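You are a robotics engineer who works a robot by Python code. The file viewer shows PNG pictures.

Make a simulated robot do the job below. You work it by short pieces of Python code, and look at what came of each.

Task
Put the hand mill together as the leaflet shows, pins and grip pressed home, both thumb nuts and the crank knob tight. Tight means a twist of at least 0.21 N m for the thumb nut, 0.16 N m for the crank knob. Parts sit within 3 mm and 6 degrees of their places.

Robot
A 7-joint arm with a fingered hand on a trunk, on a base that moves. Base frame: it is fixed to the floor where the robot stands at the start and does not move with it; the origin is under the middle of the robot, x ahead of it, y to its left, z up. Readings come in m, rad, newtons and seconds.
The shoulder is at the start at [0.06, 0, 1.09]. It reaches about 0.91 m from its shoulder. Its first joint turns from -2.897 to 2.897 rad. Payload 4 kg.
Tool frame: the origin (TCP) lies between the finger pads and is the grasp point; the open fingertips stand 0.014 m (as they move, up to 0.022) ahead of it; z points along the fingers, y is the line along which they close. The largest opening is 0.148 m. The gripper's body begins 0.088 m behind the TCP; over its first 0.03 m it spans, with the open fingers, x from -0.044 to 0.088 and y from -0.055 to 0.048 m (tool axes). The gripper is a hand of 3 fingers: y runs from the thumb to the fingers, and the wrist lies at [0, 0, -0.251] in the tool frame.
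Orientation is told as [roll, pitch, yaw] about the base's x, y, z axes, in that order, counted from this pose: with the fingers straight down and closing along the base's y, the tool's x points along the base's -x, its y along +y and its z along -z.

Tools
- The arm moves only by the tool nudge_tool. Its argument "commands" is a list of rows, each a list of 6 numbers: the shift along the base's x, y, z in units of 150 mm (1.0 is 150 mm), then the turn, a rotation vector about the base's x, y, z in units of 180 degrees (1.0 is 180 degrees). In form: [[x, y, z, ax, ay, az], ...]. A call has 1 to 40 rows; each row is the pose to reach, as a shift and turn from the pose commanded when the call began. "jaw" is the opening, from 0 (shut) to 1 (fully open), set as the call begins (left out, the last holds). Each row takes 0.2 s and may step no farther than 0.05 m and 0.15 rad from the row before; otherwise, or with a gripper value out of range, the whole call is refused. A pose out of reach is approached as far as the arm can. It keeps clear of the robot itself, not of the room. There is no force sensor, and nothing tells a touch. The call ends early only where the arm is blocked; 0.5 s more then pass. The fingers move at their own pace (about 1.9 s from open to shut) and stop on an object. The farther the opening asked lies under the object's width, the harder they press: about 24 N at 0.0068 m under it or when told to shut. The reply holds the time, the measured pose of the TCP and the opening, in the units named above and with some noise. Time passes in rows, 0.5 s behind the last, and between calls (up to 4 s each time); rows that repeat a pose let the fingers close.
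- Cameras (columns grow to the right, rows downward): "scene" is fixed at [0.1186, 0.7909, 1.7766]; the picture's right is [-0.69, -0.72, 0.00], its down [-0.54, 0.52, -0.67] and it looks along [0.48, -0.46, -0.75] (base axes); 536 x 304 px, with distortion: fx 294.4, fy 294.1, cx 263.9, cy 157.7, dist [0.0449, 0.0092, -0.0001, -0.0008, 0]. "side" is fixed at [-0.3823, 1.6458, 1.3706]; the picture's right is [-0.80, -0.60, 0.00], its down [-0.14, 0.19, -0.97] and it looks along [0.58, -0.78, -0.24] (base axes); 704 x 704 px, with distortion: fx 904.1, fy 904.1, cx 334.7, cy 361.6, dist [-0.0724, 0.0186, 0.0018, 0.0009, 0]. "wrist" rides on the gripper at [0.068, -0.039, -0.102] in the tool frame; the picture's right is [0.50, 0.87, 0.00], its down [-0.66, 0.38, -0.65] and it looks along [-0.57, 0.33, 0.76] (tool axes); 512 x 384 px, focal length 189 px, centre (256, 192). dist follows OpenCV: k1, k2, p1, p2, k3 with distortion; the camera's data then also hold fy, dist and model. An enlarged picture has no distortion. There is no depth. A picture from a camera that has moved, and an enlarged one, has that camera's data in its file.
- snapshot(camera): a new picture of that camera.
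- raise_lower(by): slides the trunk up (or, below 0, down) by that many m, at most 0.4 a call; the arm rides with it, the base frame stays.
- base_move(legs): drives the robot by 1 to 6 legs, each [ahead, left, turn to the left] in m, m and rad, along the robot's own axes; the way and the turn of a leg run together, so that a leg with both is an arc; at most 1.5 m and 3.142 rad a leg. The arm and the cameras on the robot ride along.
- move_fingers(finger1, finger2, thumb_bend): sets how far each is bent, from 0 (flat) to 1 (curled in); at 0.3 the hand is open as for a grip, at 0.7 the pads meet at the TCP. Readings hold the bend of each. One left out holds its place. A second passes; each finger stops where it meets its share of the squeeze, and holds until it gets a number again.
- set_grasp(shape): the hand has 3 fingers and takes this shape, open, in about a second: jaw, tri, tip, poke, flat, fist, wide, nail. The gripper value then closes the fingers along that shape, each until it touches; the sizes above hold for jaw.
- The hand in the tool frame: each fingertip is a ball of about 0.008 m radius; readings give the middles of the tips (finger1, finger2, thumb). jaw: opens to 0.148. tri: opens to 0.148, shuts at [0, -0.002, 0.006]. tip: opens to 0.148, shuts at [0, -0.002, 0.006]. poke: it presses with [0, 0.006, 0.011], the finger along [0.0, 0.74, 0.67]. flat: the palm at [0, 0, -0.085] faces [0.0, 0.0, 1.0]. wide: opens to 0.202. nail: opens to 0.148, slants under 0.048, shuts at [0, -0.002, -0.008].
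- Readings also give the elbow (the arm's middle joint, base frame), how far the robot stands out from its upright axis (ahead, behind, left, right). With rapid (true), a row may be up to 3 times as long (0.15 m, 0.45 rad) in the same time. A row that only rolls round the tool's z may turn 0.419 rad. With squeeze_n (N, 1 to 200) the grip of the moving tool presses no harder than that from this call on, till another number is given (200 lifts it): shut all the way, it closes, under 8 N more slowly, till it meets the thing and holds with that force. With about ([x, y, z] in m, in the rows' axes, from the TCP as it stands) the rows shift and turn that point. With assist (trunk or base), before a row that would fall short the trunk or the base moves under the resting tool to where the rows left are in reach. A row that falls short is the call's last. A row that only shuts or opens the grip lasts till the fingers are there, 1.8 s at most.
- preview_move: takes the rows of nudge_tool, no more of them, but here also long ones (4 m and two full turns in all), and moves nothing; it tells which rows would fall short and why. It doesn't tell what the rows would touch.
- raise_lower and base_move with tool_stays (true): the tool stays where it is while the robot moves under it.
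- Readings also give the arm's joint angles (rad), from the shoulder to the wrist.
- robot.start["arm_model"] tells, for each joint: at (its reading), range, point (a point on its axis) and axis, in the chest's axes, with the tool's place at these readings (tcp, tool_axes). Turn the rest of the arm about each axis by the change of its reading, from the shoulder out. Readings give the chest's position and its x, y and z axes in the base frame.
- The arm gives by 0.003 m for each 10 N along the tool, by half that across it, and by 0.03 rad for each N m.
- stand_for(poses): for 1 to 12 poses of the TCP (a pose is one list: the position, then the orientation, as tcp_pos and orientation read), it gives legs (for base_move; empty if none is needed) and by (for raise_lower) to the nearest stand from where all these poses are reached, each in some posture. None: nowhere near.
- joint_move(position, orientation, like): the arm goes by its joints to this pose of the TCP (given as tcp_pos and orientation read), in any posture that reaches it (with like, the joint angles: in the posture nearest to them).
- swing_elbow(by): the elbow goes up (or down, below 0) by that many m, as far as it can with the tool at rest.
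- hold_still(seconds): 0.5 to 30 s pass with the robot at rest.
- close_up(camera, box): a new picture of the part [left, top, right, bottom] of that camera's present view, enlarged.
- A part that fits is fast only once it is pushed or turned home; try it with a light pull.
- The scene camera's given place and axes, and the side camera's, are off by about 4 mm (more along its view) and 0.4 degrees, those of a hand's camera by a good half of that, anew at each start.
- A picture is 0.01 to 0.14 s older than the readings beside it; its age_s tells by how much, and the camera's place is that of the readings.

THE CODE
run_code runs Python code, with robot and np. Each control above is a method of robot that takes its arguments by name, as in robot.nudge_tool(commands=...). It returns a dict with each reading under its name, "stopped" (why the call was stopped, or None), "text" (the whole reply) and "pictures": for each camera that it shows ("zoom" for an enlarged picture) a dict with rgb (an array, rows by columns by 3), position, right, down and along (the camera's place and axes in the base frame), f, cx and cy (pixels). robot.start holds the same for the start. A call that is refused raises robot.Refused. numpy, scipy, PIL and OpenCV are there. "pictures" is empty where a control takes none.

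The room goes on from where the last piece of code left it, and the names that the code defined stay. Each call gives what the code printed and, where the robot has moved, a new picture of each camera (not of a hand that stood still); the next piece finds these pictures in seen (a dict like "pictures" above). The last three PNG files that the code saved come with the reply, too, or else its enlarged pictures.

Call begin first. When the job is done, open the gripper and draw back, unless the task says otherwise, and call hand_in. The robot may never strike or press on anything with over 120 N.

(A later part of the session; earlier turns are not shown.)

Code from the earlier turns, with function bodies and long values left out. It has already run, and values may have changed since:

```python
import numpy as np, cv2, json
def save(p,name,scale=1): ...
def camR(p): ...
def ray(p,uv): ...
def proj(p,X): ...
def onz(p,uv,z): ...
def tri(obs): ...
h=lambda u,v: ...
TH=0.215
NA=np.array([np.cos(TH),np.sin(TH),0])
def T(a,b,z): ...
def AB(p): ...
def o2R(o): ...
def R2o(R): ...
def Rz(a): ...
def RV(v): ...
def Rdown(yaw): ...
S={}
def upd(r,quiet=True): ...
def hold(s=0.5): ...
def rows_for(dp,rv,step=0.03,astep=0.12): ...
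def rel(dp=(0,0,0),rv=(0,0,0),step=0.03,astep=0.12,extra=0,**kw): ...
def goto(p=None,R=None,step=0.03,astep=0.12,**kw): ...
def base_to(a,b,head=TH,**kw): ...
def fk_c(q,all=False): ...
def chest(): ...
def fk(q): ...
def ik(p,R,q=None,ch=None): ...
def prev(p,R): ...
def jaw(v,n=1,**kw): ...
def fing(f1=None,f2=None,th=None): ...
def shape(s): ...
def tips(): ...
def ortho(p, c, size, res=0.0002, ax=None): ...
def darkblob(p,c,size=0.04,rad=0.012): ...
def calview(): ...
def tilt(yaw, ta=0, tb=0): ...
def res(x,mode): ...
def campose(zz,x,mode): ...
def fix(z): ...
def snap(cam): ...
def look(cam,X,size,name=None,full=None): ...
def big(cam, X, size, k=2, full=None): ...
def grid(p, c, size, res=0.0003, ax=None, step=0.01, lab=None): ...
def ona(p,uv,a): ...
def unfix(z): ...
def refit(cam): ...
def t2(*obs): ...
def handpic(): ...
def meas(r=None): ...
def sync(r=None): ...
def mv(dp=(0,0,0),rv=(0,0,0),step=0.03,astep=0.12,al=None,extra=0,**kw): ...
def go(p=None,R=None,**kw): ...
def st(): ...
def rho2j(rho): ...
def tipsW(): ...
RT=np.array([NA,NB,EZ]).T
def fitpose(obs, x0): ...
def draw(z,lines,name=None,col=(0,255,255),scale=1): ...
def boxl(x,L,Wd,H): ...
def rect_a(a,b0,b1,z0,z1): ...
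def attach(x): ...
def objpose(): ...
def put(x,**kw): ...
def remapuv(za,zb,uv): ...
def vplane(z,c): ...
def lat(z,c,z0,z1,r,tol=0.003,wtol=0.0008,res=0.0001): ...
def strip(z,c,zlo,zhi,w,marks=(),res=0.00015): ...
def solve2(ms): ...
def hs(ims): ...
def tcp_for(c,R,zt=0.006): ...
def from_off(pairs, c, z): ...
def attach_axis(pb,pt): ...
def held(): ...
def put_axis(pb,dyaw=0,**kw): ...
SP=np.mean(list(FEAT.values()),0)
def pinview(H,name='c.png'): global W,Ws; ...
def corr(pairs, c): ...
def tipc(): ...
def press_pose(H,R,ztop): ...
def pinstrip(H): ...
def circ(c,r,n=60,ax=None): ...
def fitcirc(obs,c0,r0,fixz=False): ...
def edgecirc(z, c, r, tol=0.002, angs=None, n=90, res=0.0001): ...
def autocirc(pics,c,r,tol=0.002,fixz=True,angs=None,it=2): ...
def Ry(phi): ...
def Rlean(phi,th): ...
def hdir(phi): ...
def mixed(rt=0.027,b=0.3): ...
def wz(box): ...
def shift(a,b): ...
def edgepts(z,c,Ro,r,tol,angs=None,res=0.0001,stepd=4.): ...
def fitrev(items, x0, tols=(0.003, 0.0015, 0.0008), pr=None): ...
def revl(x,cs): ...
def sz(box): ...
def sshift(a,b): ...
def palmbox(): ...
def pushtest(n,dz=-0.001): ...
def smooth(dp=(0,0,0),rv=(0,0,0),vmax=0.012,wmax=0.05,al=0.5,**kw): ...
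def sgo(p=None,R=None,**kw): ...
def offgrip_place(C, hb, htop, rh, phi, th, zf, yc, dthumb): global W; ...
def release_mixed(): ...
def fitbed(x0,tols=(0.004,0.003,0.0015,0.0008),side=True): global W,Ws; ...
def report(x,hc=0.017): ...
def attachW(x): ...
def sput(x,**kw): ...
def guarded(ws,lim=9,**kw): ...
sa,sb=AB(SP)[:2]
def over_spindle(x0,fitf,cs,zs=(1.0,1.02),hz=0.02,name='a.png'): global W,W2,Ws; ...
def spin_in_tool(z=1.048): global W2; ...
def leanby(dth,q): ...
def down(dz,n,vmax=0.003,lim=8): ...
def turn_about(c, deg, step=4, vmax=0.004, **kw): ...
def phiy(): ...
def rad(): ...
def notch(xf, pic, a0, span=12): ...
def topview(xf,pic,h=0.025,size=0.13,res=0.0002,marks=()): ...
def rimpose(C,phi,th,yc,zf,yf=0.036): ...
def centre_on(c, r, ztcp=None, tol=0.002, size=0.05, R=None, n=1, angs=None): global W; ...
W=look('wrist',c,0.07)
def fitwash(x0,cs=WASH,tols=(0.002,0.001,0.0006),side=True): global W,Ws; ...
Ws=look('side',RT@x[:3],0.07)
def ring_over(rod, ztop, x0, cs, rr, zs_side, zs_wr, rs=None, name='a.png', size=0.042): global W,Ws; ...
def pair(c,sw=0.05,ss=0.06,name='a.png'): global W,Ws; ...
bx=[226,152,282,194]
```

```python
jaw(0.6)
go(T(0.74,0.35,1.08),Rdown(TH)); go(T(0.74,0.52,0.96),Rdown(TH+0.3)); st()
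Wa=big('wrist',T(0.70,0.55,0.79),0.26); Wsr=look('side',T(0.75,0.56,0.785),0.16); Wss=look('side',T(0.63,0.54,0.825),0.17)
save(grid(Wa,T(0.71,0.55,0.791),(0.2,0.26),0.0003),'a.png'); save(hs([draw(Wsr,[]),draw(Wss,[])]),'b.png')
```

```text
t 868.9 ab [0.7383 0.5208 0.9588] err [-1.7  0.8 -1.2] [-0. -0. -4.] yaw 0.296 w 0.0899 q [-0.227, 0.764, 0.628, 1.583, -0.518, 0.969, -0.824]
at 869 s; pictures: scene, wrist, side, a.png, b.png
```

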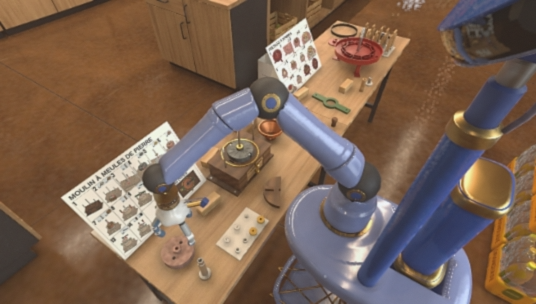

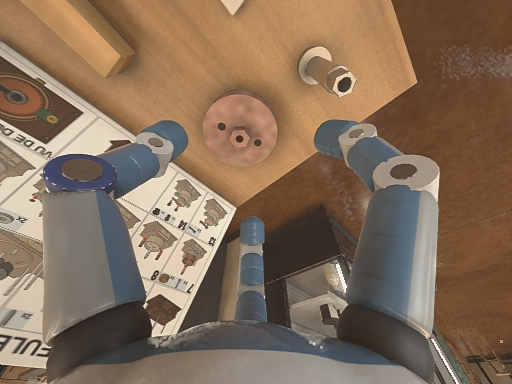

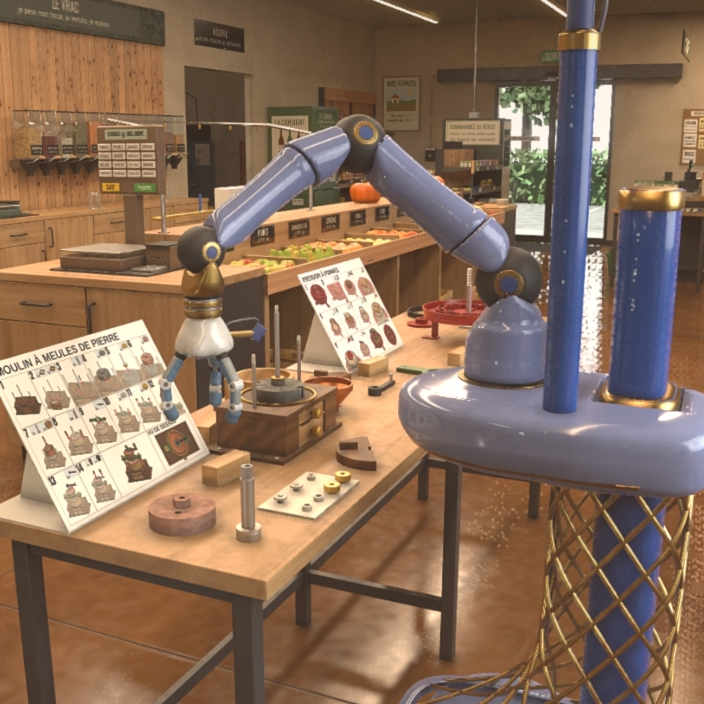

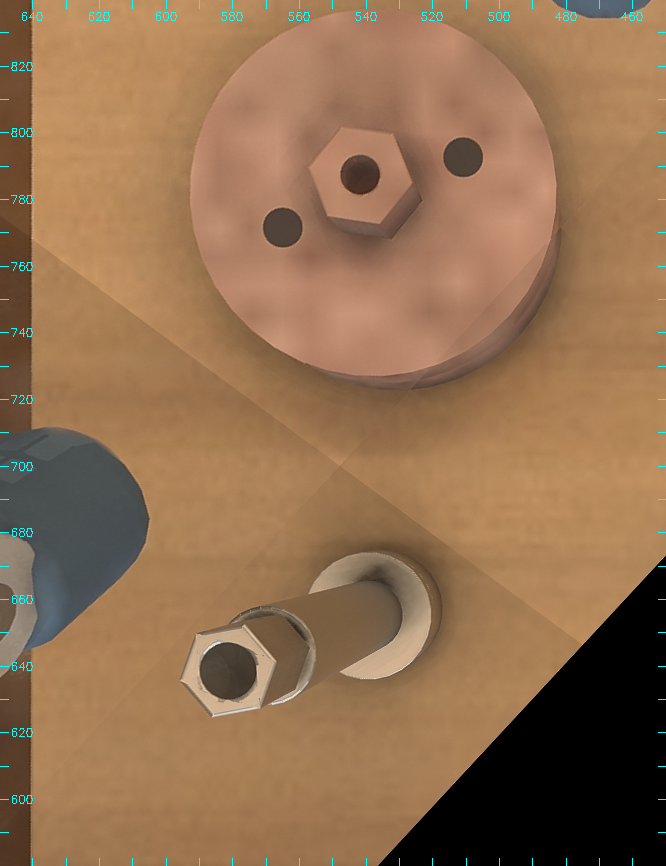

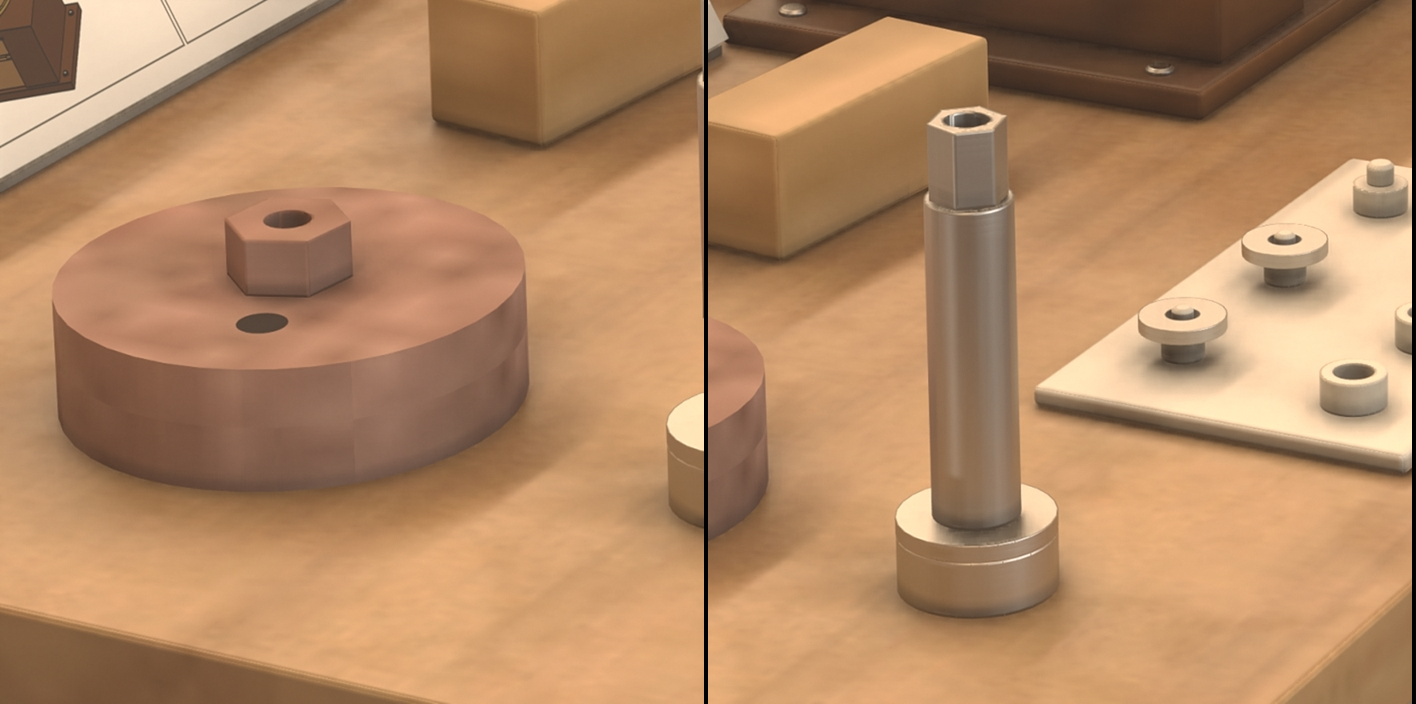

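```python
RUNC=[(0.030,0.055),(0.044,0.0057),(0,0.055)]
go(T(0.775,0.52,0.93),Ry(75)); st()
Wb=big('wrist',T(0.78,0.49,0.79),0.28)
it=[(Wa,0.030,0.055,None),(Wa,0.044,0.0057,None),(Wb,0.030,0.055,None),(Wb,0.044,0.0057,None)]
xr=fitrev(it,[0.782,0.538,0.761,0,0],tols=(0.003,0.0015,0.0008),pr=[0.02,0.02,0.01,0.002,0.002])
c,r,q=autocirc([Wa,Wb],RT@xr[:3]+[0,0,0.03],0.055,fixz=False); print(AB(c),r,q)
c,r,q=autocirc([Wa,Wb],RT@xr[:3]+[0,0,0.044],0.0057,tol=0.001,fixz=False); print(AB(c),r,q)
Wsr=look('side',T(0.782,0.538,0.785),0.14)
save(grid(Wb,T(0.77,0.47,0.791),(0.3,0.28),0.0004),'a.png'); save(draw(Wsr,revl(xr,RUNC)),'b.png')
```

```text
t 870.3 ab [0.7763 0.5205 0.9315] err [1.3 0.5 1.5] [-1.  3.  0.] yaw -0.261 w 0.0899 q [-0.309, 0.846, 0.473, 1.45, -0.429, 0.951, -0.394]
fit [0.7823 0.5381 0.7606] tilt deg [ 0.08 -0.1 ] inl [(90, 1.0), (90, 1.0), (90, 0.31), (90, 0.2)]
[0.7843 0.5395 0.7852] 0.056152610328784346 0.6187845303867403
[0.7843 0.5395 0.7994] 0.005714335409061249 0.9834254143646409
at 870 s; pictures: scene, wrist, side, a.png, b.png
```

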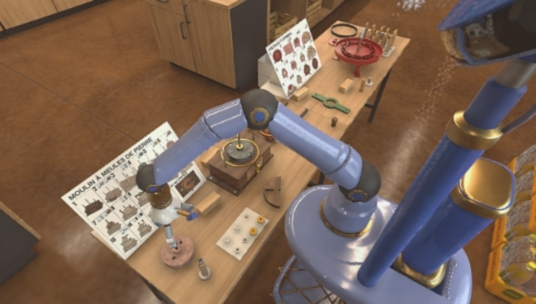

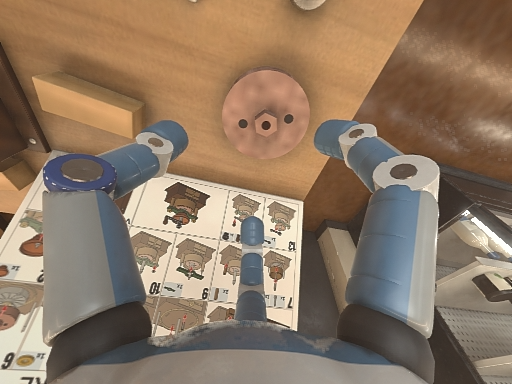

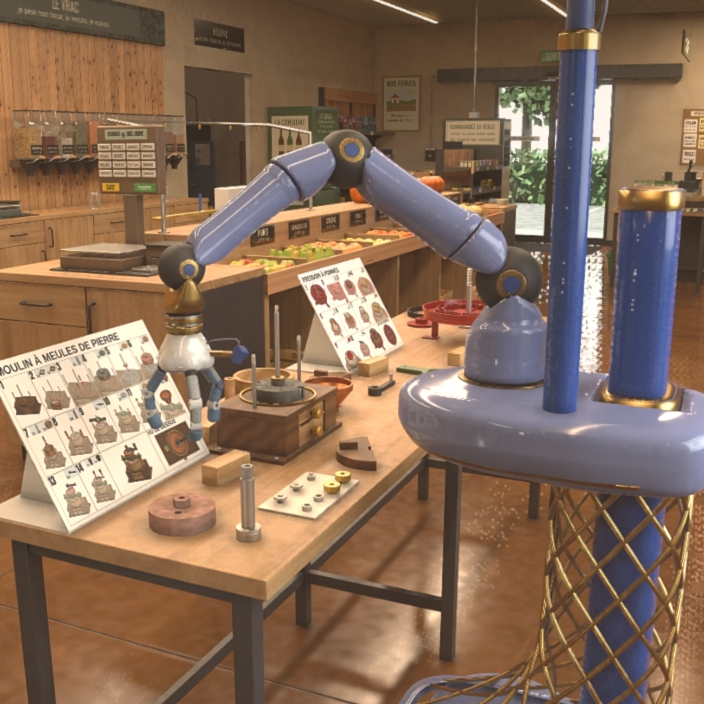

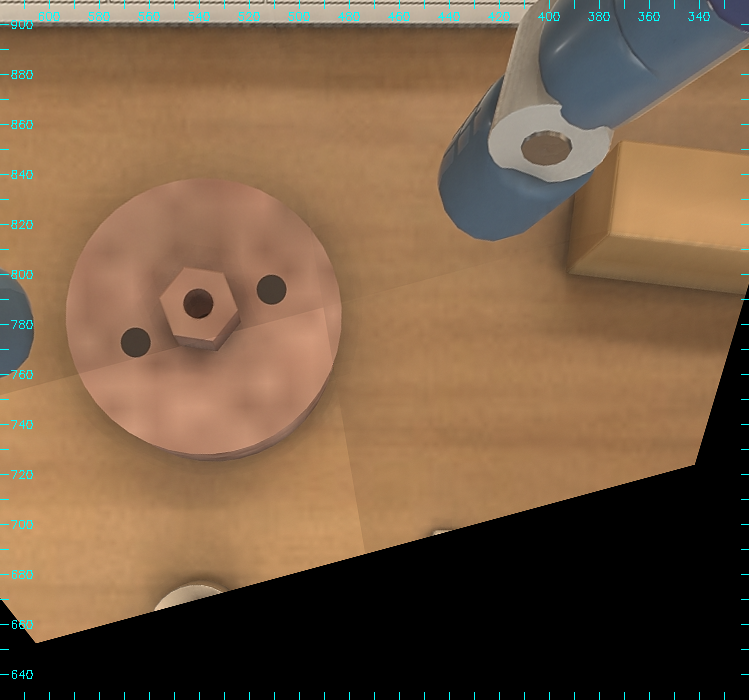

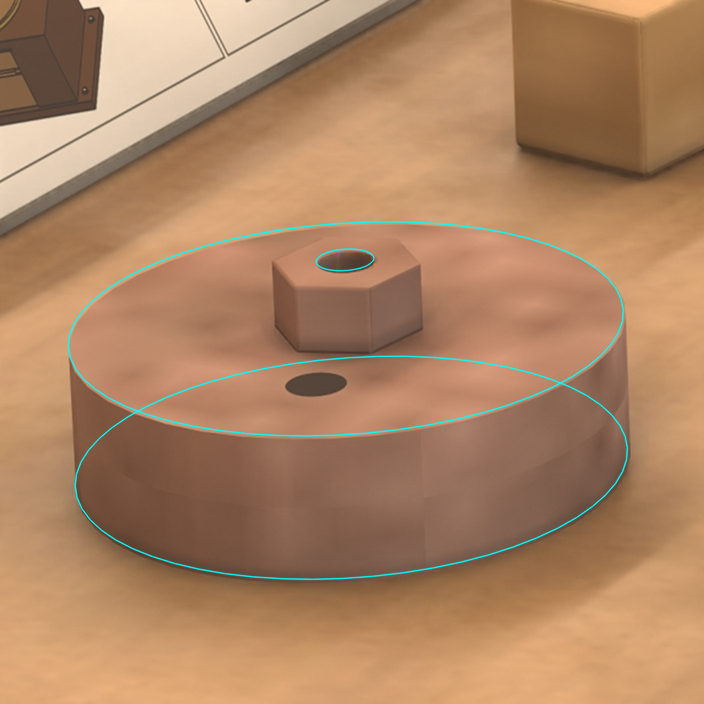

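```python
def fitrun(x0,tols=(0.003,0.0015,0.0008),side=True,pr=None):
    global W,Ws
    c=RT@np.array(x0[:3])+[0,0,0.028]
    W=big('wrist',c,0.145); it=[(W,0.030,0.055,None),(W,0.044,0.0057,None)]
    if side:
        Ws=look('side',c,0.14); it+=[(Ws,0.030,0.055,[(20,130)]),(Ws,0,0.055,[(50,130)]),(Ws,0.044,0.0057,None)]
    return fitrev(it,x0,tols=tols,pr=pr)
def radc(C):
    p,R=meas(); S['mp'],S['mR']=p,R
    return [(float(np.hypot(*(t-C)[:2]).round(4)),float(t[2].round(4))) for t in tipsW()], (S['mR'].T@(S['mp']-S['cp'])*1000).round(1)
shape('nail'); jaw(rho2j(0.042),squeeze_n=200); hold(); fing(0.3,0.3); fing(0.3,0.3); hold(); print(tips().ravel())
CR=T(0.7828,0.5383,0.7606)
p,R=rimpose(CR,75,12.5,0.021,0.7606+0.025,yf=0.033)
go(p+[0,0,0.07]-0.004*hdir(75),R); go(p+[0,0,0.022]-0.004*hdir(75),R,step=0.012); st()
x=fitrun(xr,side=False,pr=[0.02,0.02,0.0005,0.002,0.002]); report(x,0.025); print(radc(RT@x[:3]))
```

```text
[ 0.0712  0.0405  0.0059 -0.0709  0.0407  0.0055  0.0004 -0.0423  0.0041]
t 878.6 ab [0.7765 0.5137 0.806 ] err [ 0.4  0.3 -0.3] [-1.  3.  6.] yaw -0.256 w 0.0948 q [-0.222, 1.019, 0.429, 1.628, -0.483, 0.436, -0.435]
fit [0.7819 0.538  0.7612] tilt deg [-0.02  0.08] inl [(90, 1.0), (90, 1.0)]
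axis in tool [0.0009 0.0201 0.0247] [ 0.0012  0.2159 -0.9764] at palm y [ 0.0011  0.045  -0.088 ] tips above bottom [0.0478 0.0481 0.0316]
([(0.072, 0.8091), (0.0737, 0.8092), (0.0653, 0.7929)], array([-0.2,  0.2,  0.3]))
at 879 s; pictures: scene, wrist, side, 2128_zoom.png, 2129_zoom.png, 2130_zoom.png
```

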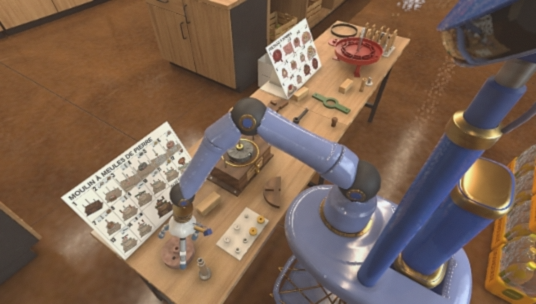

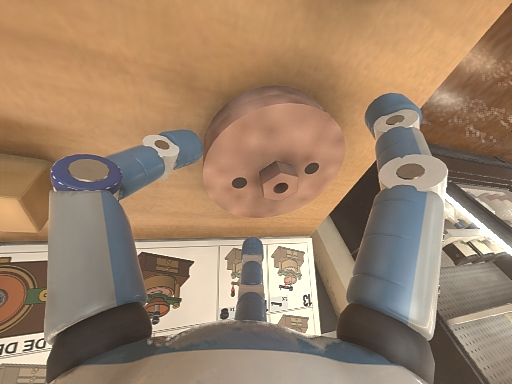

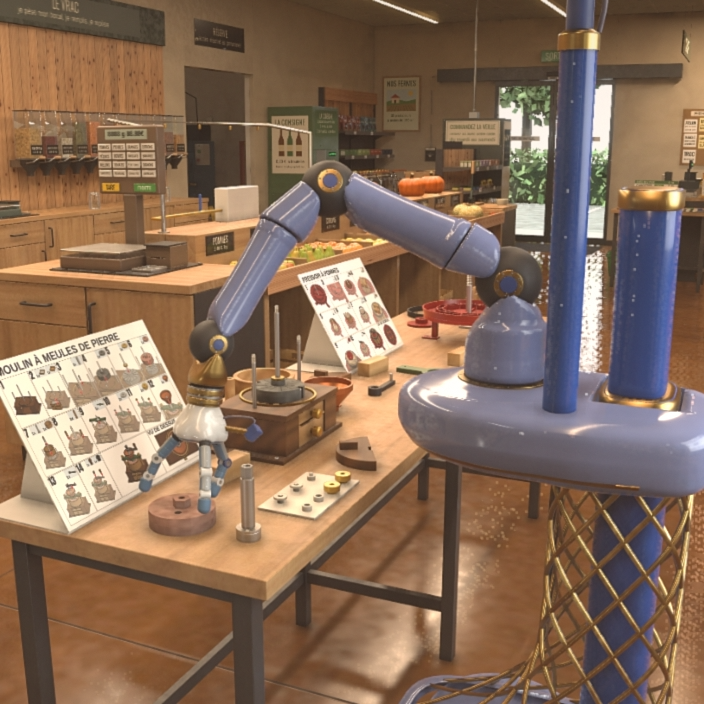

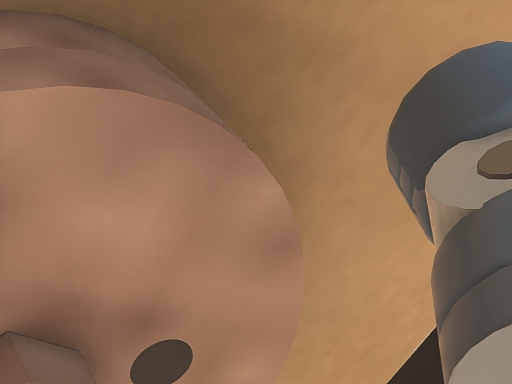

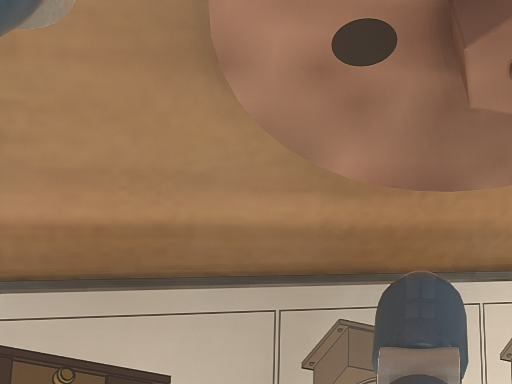

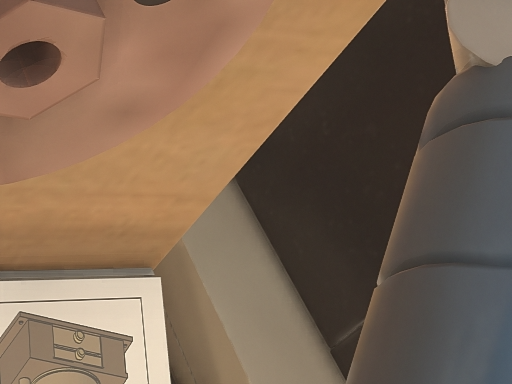

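```python
smooth([0,0,-0.022],vmax=0.004,al=0); smooth(0.0028*hdir(75)+0.0009*hdir(165),vmax=0.002,al=0)
x=fitrun(x,side=False,pr=[0.02,0.02,0.0005,0.002,0.002]); report(x,0.025); print(radc(RT@x[:3]))
jaw(0,squeeze_n=200); hold(); print(S['bend'],tips().ravel())
x=fitrun(x,tols=(0.004,0.003,0.0015,0.0008),side=False,pr=[0.02,0.02,0.002,0.05,0.05]); report(x,0.025); print(radc(RT@x[:3]))
Ws=look('side',RT@x[:3]+[0,0,0.04],0.2)
save(hs([draw(W,revl(x,RUNC))[::2,::2],draw(Ws,revl(x,RUNC))]),'a.png')
```

```text
fit [0.7833 0.537  0.7615] tilt deg [-0.06  0.03] inl [(90, 0.98), (90, 1.0)]
axis in tool [-0.0003  0.0224  0.0031] [ 0.      0.216  -0.9764] at palm y [-0.0003  0.0426 -0.088 ] tips above bottom [0.0262 0.0266 0.0101]
([(0.0738, 0.7877), (0.073, 0.7881), (0.063, 0.7716)], array([-1.4, -0.7, -0.7]))
[0.39, 0.38, 0.47] [ 0.0564  0.0324  0.0074 -0.0588  0.0329  0.0077  0.0003 -0.0356 -0.001 ]
fit [0.7834 0.5372 0.7614] tilt deg [-0.12  0.04] inl [(90, 0.94), (90, 0.98)]
axis in tool [-0.0006  0.0229  0.0032] [ 0.0015  0.2187 -0.9758] at palm y [-0.0004  0.0433 -0.088 ] tips above bottom [0.0231 0.0227 0.0163]
([(0.0579, 0.7845), (0.0592, 0.7841), (0.058, 0.7779)], array([-1.2, -0.9, -0.6]))
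at 884 s; pictures: scene, wrist, side, a.png
```

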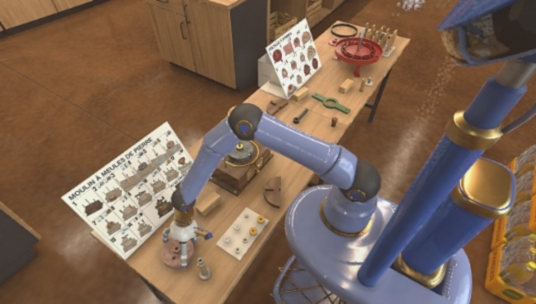

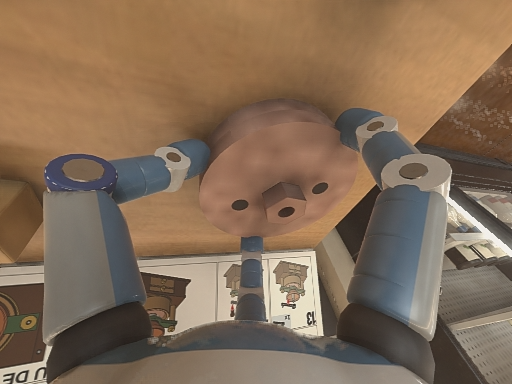

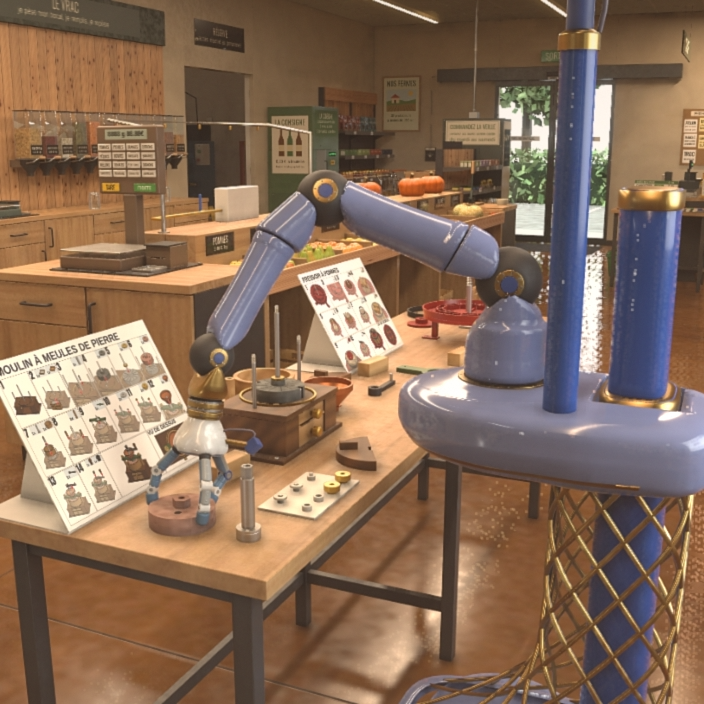

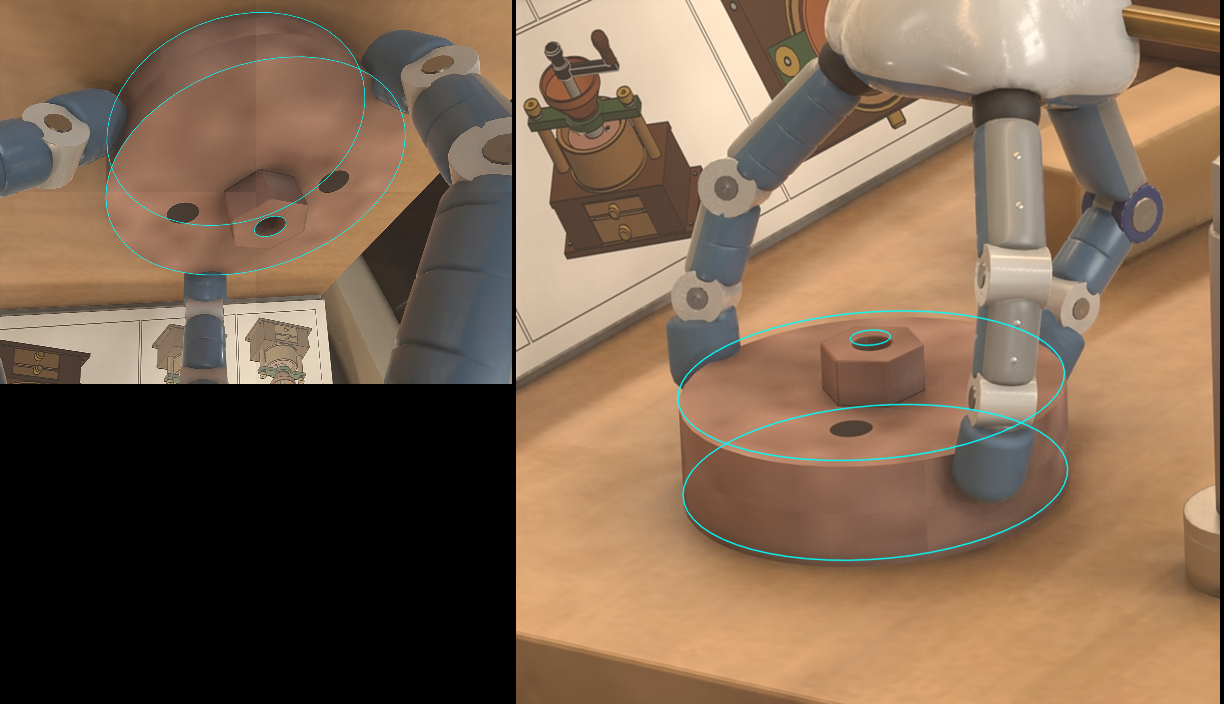

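```python
sync()
smooth((0,0,-0.004),vmax=0.001,al=0)
qf=np.array([0,0.0327,0.0075])
for i in range(3):
    leanby(2.2,qf)
    x=fitrun(x,side=False,pr=[0.02,0.02,0.002,0.05,0.05]); report(x,0.025); print(radc(RT@x[:3]),S['erot'].round(0),tips().ravel())
Ws=look('side',RT@x[:3]+[0,0,0.04],0.2)
save(hs([draw(W,revl(x,RUNC))[::2,::2],draw(Ws,revl(x,RUNC))]),'a.png')
```

```text
fit [0.782  0.5382 0.7614] tilt deg [-0.05  0.02] inl [(90, 0.96), (90, 1.0)]
axis in tool [-0.001   0.0244  0.0027] [-0.0006  0.2488 -0.9685] at palm y [-0.0011  0.0477 -0.088 ] tips above bottom [0.0236 0.0241 0.0152]
([(0.0584, 0.785), (0.0589, 0.7855), (0.0578, 0.7766)], array([ 1.9,  0.2, -3.8])) [-6. -1.  7.] [ 0.0564  0.0341  0.0067 -0.0589  0.0346  0.0063  0.     -0.034  -0.0021]
fit [0.7818 0.538  0.7617] tilt deg [-0.11 -0.03] inl [(90, 0.91), (90, 1.0)]
axis in tool [-0.0012  0.0253  0.0028] [ 0.0001  0.2808 -0.9598] at palm y [-0.0012  0.0518 -0.088 ] tips above bottom [0.0241 0.0248 0.0141]
([(0.0575, 0.7857), (0.0584, 0.7865), (0.058, 0.7759)], array([ 2.2, -0.5, -4.5])) [-12.   1.   6.] [ 0.0554  0.0349  0.0065 -0.0587  0.0351  0.0058 -0.0001 -0.0334 -0.0031]
fit [0.7832 0.5391 0.761 ] tilt deg [ 0.01 -0.02] inl [(90, 0.88), (90, 1.0)]
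axis in tool [-0.0015  0.0257  0.0026] [ 0.      0.3095 -0.9509] at palm y [-0.0014  0.0552 -0.088 ] tips above bottom [0.0242 0.025  0.0115]
([(0.0577, 0.7852), (0.0598, 0.7861), (0.0574, 0.7725)], array([ 1.5,  0.5, -3.8])) [-18.   3.   1.] [ 0.0554  0.0349  0.0065 -0.0605  0.0349  0.0056 -0.0002 -0.033  -0.0023]
at 892 s; pictures: scene, wrist, side, a.png
```

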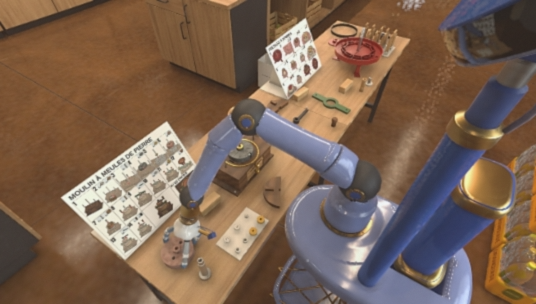

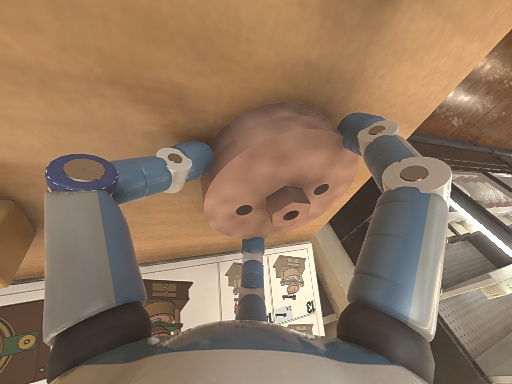

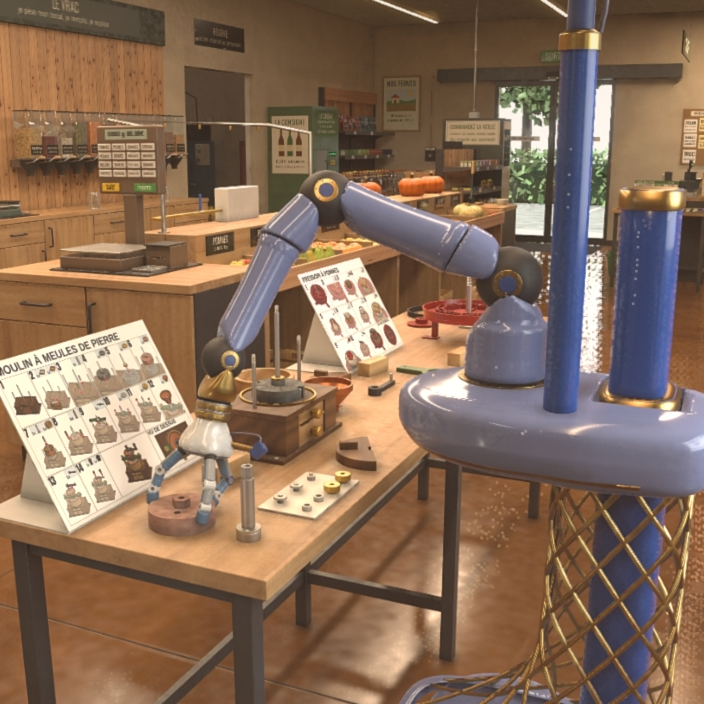

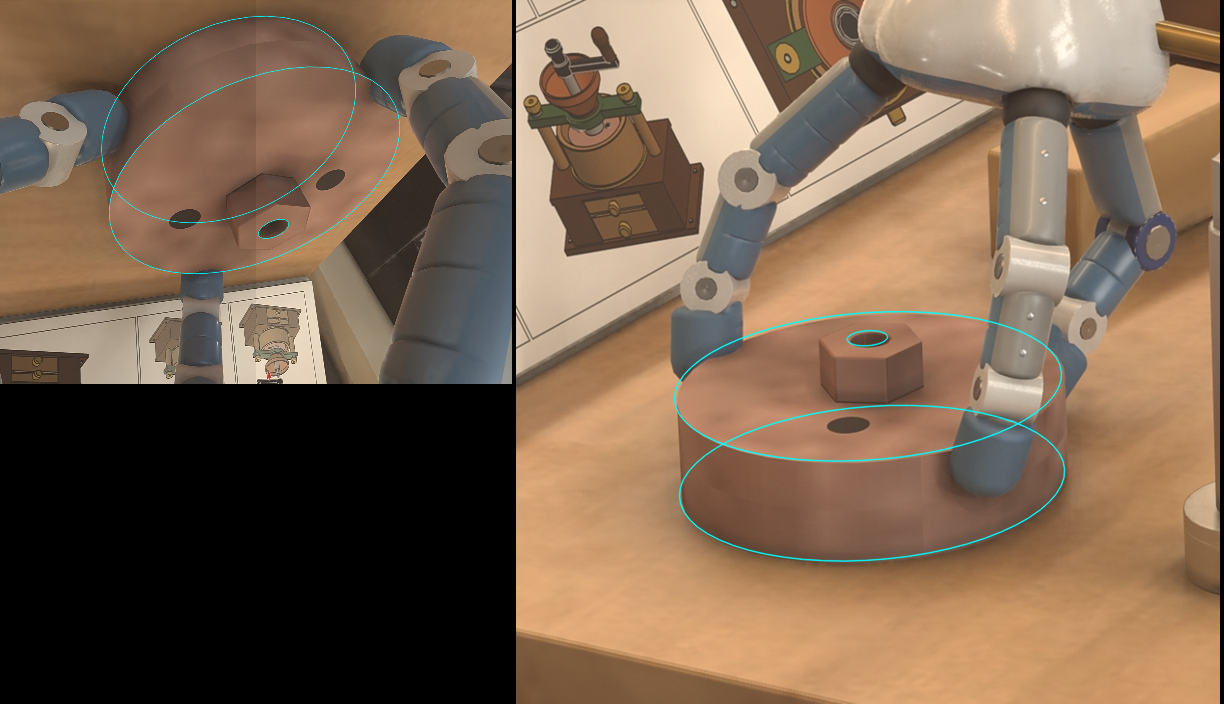

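```python
leanby(-1.0,qf)
smooth((0,0,0.011),vmax=0.0015,al=0)
x=fitrun(x+[0,0,0.005,0,0],tols=(0.004,0.003,0.0015,0.0008),side=False,pr=[0.02,0.02,0.004,0.05,0.05]); report(x,0.025); print(radc(RT@x[:3]),S['erot'].round(0),tips().ravel())
bx=[226,150,346,240]; ref=wz(bx)
hold(6); print(shift(ref,wz(bx)))
x=fitrun(x,side=True); report(x,0.025); print(radc(RT@x[:3]),S['erot'].round(0),tips().ravel())
Ws=look('side',RT@x[:3]+[0,0,0.04],0.2)
save(hs([draw(W,revl(x,RUNC))[::2,::2],draw(Ws,revl(x,RUNC))]),'a.png'); save(ref,'b.png')
```

```text
fit [0.7827 0.5401 0.7647] tilt deg [ 3.8 -0.9] inl [(90, 0.91), (90, 1.0)]
axis in tool [-0.0011  0.023   0.0034] [ 0.0012  0.242  -0.9703] at palm y [-0.001   0.0458 -0.088 ] tips above bottom [0.024  0.0252 0.0141]
([(0.0576, 0.7895), (0.0586, 0.7905), (0.059, 0.7749)], array([1.9, 0. , 2.7])) [-3.  2. -1.] [ 0.056   0.0322  0.0067 -0.0589  0.0335  0.0057  0.     -0.0361 -0.0002]
(1, 1, 0.99)
fit [0.7835 0.5406 0.7641] tilt deg [ 3.66 -1.27] inl [(90, 0.68), (90, 0.84), (28, 0.86), (20, 1.0), (90, 0.78)]
axis in tool [-0.0014  0.0235  0.004 ] [ 0.0081  0.243  -0.97  ] at palm y [-0.0007  0.0465 -0.088 ] tips above bottom [0.0249 0.0254 0.0146]
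([(0.058, 0.7893), (0.0584, 0.7905), (0.0597, 0.7747)], array([ 1.8, -0. ,  2.9])) [-3.  2. -1.] [ 0.056   0.0322  0.0067 -0.0593  0.034   0.0057  0.     -0.0361 -0.0002]
at 902 s; pictures: scene, wrist, side, a.png, b.png
```

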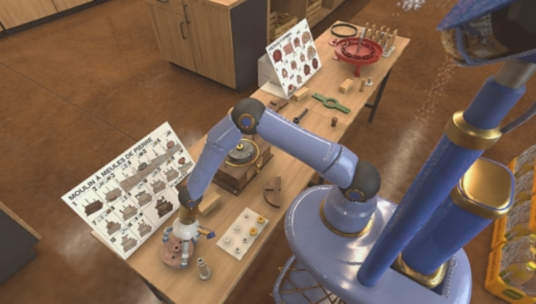

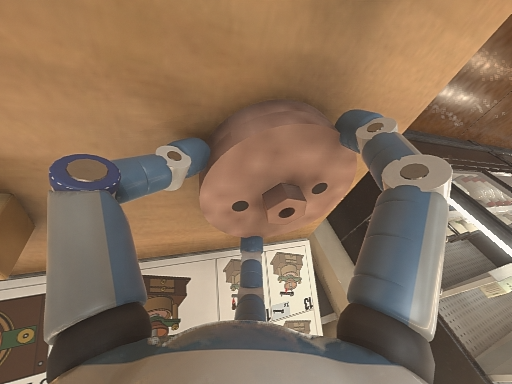

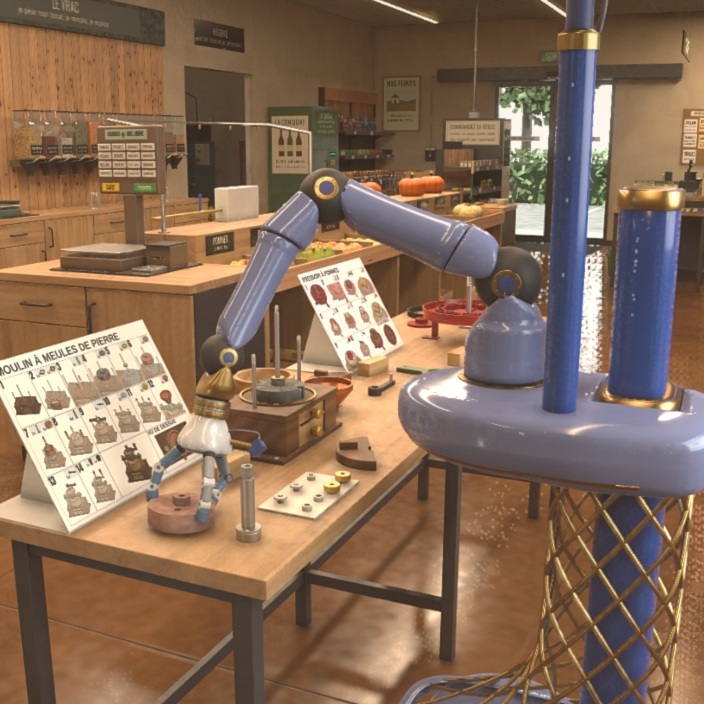

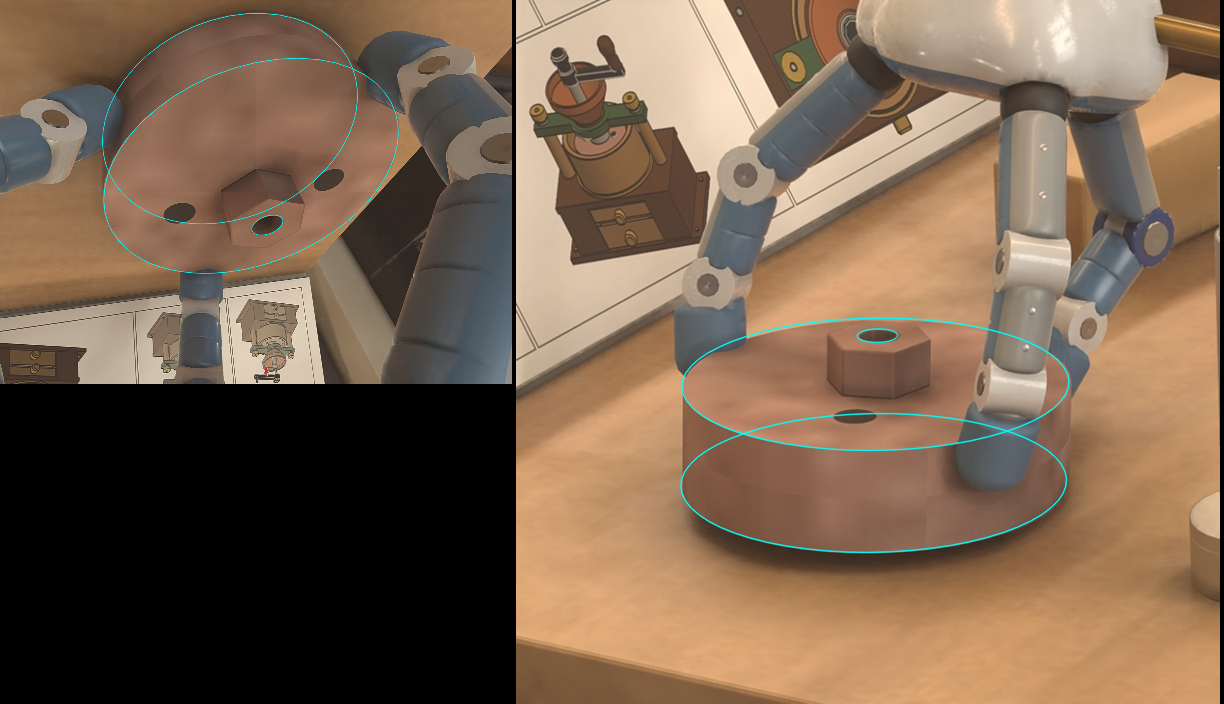

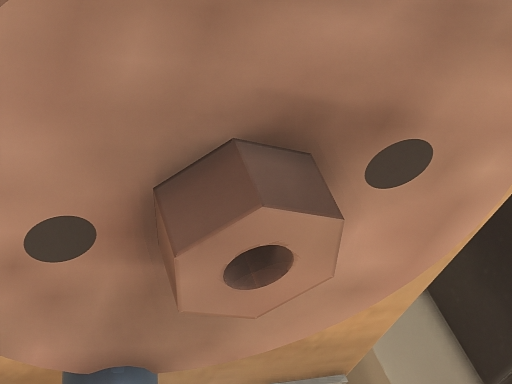

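```python
sync(); attachW(np.r_[x[:5],np.radians(21.5)])
print(objpose())
sput([0.783,0.539,0.777,0,0,np.radians(21.5)],vmax=0.003,wmax=0.015,al=0)
print(shift(ref,wz(bx)))
x=fitrun(objpose(),side=True); report(x,0.025); print(radc(RT@x[:3]),S['erot'].round(0),tips().ravel())
hold(5); print(shift(ref,wz(bx)))
# a mild shake as a test, close over the table
upd(robot.nudge_tool(commands=[[0,0,0.012/0.15,0,0,0],[0,0,0,0,0,0]]*3)); print(shift(ref,wz(bx)),tips().ravel())
x=fitrun(x,side=True); report(x,0.025)
save(topview(x,W,h=0.030,marks=(111.5,291.5)),'a.png')
```

```text
[ 0.7835  0.5406  0.7641  0.059  -0.0338  0.3751]
(4, 4, 0.98)
fit [0.7844 0.5387 0.779 ] tilt deg [-0.5   0.27] inl [(90, 0.82), (90, 0.91), (28, 0.75), (20, 1.0), (90, 0.62)]
axis in tool [-0.0015  0.0238  0.0036] [ 0.0015  0.2555 -0.9668] at palm y [-0.0014  0.048  -0.088 ] tips above bottom [0.025  0.0257 0.0144]
([(0.0572, 0.804), (0.0594, 0.8045), (0.0577, 0.7939)], array([-1.4,  0.4, -1.4])) [ 2. -5.  1.] [ 0.055   0.0324  0.006  -0.06    0.0338  0.0054  0.0005 -0.0348 -0.0009]
(7, 4, 0.98)
(9, 4, 0.98) [ 0.0563  0.0339  0.0057 -0.059   0.0346  0.0062  0.0005 -0.0348 -0.0009]
fit [0.7843 0.5394 0.7794] tilt deg [-0.66 -0.02] inl [(90, 0.72), (90, 0.91), (28, 0.68), (20, 0.9), (90, 0.66)]
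axis in tool [-0.0013  0.0246  0.0038] [ 0.0083  0.2568 -0.9664] at palm y [-0.0005  0.049  -0.088 ] tips above bottom [0.026  0.0248 0.0143]
at 911 s; pictures: scene, wrist, side, a.png
```

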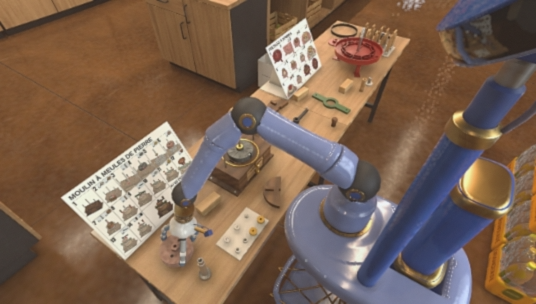

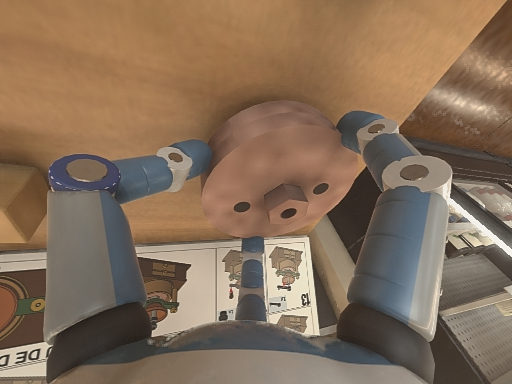

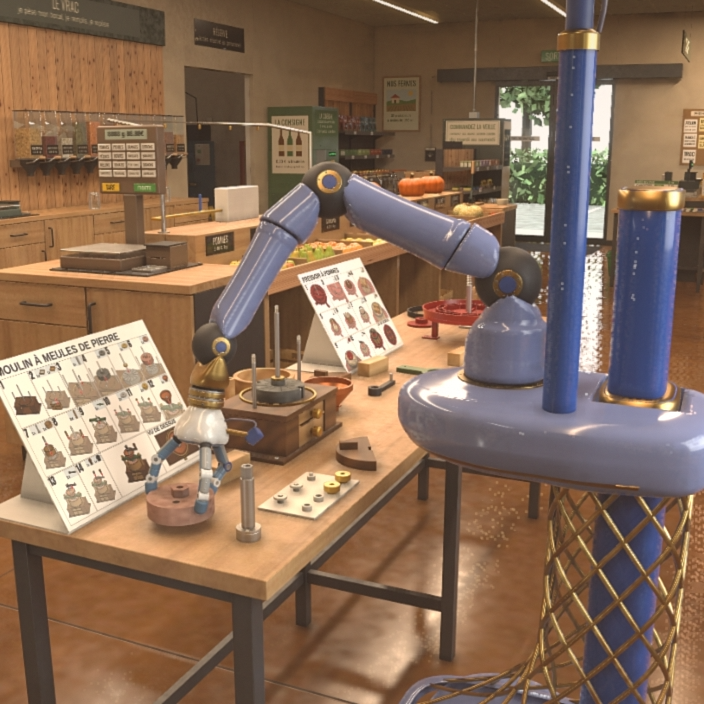

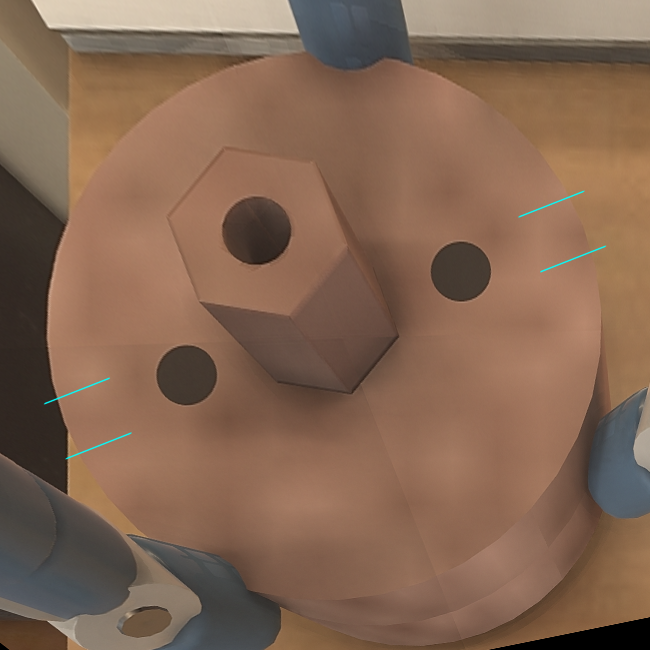

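```python
print(S['grip_width'])
smooth((0,0,-0.008),vmax=0.003,al=0); print(shift(ref,wz(bx)))
jaw(rho2j(0.034)); print(shift(ref,wz(bx)),tips().ravel(),S['grip_width'])
for i in range(3):
    hold(4); print(S['t'],shift(ref,wz(bx)),tips().ravel())
x=fitrun(x-[0,0,0.008,0,0],side=True); report(x,0.025)
save(draw(Ws,revl(x,RUNC)),'a.png')
```

```text
0.0923
(9, 4, 0.98)
(9, 4, 0.98) [ 0.0563  0.0339  0.0057 -0.059   0.0346  0.0062  0.0005 -0.0348 -0.0009] 0.0923
916.7 (9, 4, 0.98) [ 0.0563  0.0339  0.0057 -0.059   0.0346  0.0062  0.0005 -0.0348 -0.0009]
920.7 (8, 4, 0.98) [ 0.0563  0.0339  0.0057 -0.0589  0.0344  0.0059  0.0005 -0.0348 -0.0009]
924.7 (8, 4, 0.98) [ 0.0563  0.0339  0.0057 -0.0578  0.0355  0.0066  0.0005 -0.0348 -0.0009]
fit [0.7846 0.5393 0.7713] tilt deg [-0.45  0.2 ] inl [(90, 0.91), (90, 1.0), (28, 0.75), (20, 0.85), (90, 0.67)]
axis in tool [-0.0013  0.0246  0.0036] [ 0.0013  0.2543 -0.9671] at palm y [-0.0012  0.0487 -0.088 ] tips above bottom [0.0255 0.0249 0.0143]
at 925 s; pictures: scene, wrist, side, a.png
```

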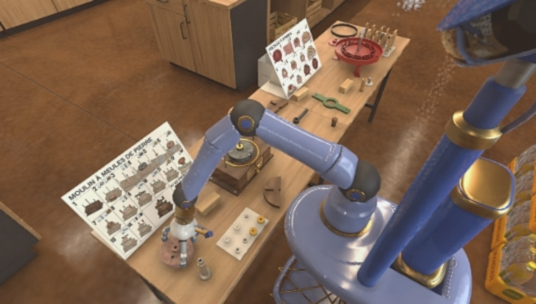

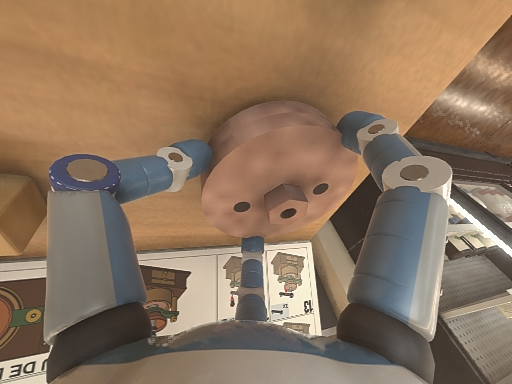

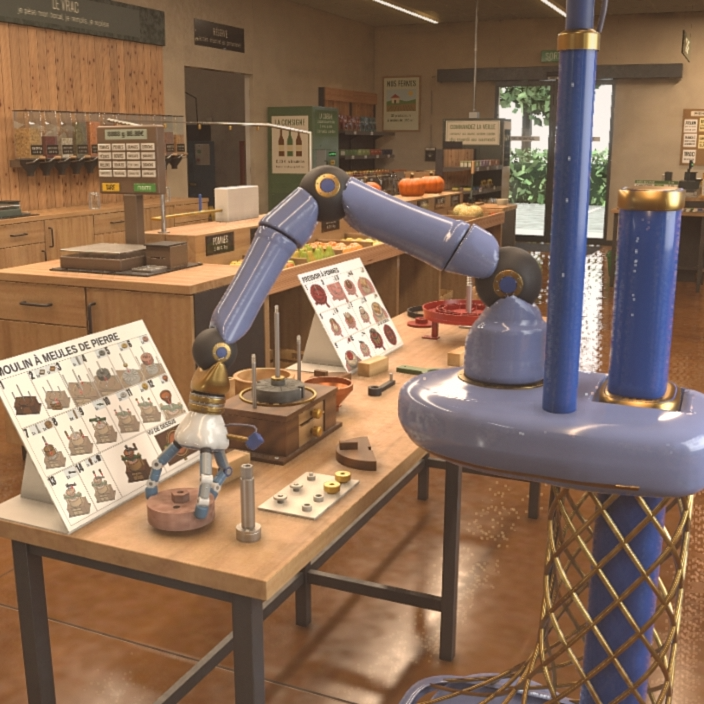

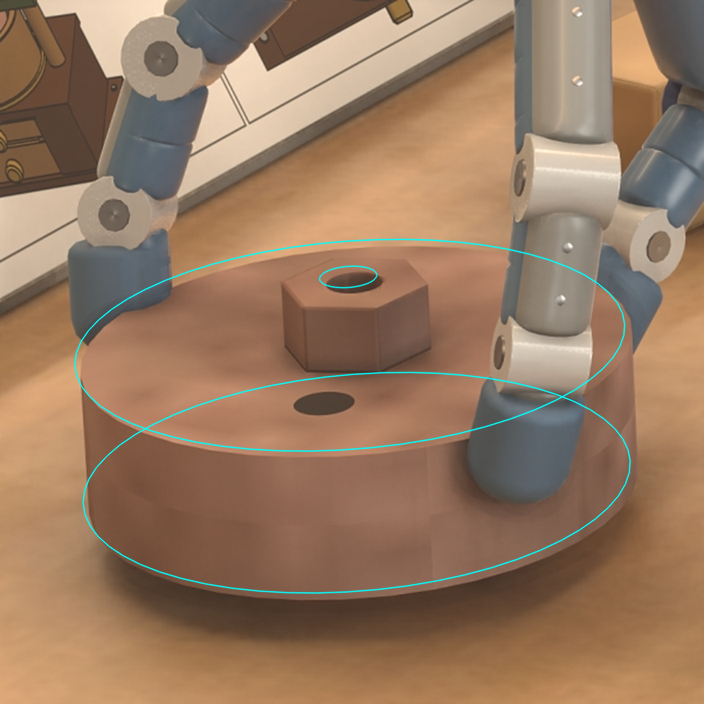

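```python
sync(); attachW(np.r_[x[:5],np.radians(20.8)]); ref=wz(bx)
y0=np.radians(20.8)
ok=guarded([[0.783,0.53,0.83,0,0,y0],[0.77,0.40,0.87,0,0,y0/2],[0.75,0.30,0.97,0,0,0],[0.76,0.24,1.075,0,0,0],[sa,sb,1.075,0,0,0],[sa,sb,1.056,0,0,0]],vmax=0.02,lim=10)
st()
if ok: x,mw,ms,m1,m2=over_spindle(objpose(),fitrun,[(0.030,0.055),(0.030,0.055)])
```

```text
[0.783 0.53  0.83 ] shift (0, 0, 0.98) err [-0.6  1.7  1.3] [ 0.0563  0.0339  0.0057 -0.0578  0.0355  0.0066  0.0005 -0.0348 -0.0009]
[0.77 0.4  0.87] shift (0, -1, 0.98) err [-0.4 -1.7  0.3] [ 0.0563  0.0339  0.0057 -0.0578  0.0355  0.0066  0.0005 -0.0348 -0.0009]
[0.75 0.3  0.97] shift (-1, -1, 0.96) err [-0.9  0.5 -0.1] [ 0.0563  0.0339  0.0057 -0.0578  0.0355  0.0066  0.0005 -0.0348 -0.0009]
[0.76  0.24  1.075] shift (-1, -2, 0.95) err [-0.1  0.4  1.2] [ 0.0563  0.0339  0.0057 -0.0578  0.0355  0.0066  0.0005 -0.0348 -0.0009]
[0.8416 0.0908 1.075 ] shift (0, -3, 0.93) err [-1.   0.5 -0.7] [ 0.0563  0.0339  0.0057 -0.0578  0.0355  0.0066 -0.0002 -0.0333 -0.0008]
[0.8416 0.0908 1.056 ] shift (0, -3, 0.94) err [0.4 0.3 0.5] [ 0.0563  0.0339  0.0057 -0.0578  0.0355  0.0066 -0.0002 -0.0333 -0.0008]
t 938.7 ab [0.8266 0.0718 1.0788] err [0.4 0.3 0.5] [-1.  2. -2.] yaw -0.623 w 0.0924 q [0.956, 0.565, 0.787, 1.578, -0.175, 1.052, -1.122]
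fit [0.842  0.0913 1.0561] tilt deg [ 0.18 -0.09] inl [(90, 0.87), (90, 1.0)]
axis in tool [-0.0011  0.0226  0.0117] [ 0.0017  0.2493 -0.9684] at palm y [-0.001   0.0482 -0.088 ] tips above bottom [0.0257 0.0251 0.0152]
wrist: spindle -0.54 r 5.65 stone -0.41 | side: spindle -0.46 r 4.99 rim -1.69 55.17 boss -1.69 55.12 fit says -0.59
at 939 s; pictures: scene, wrist, side, a.png
```

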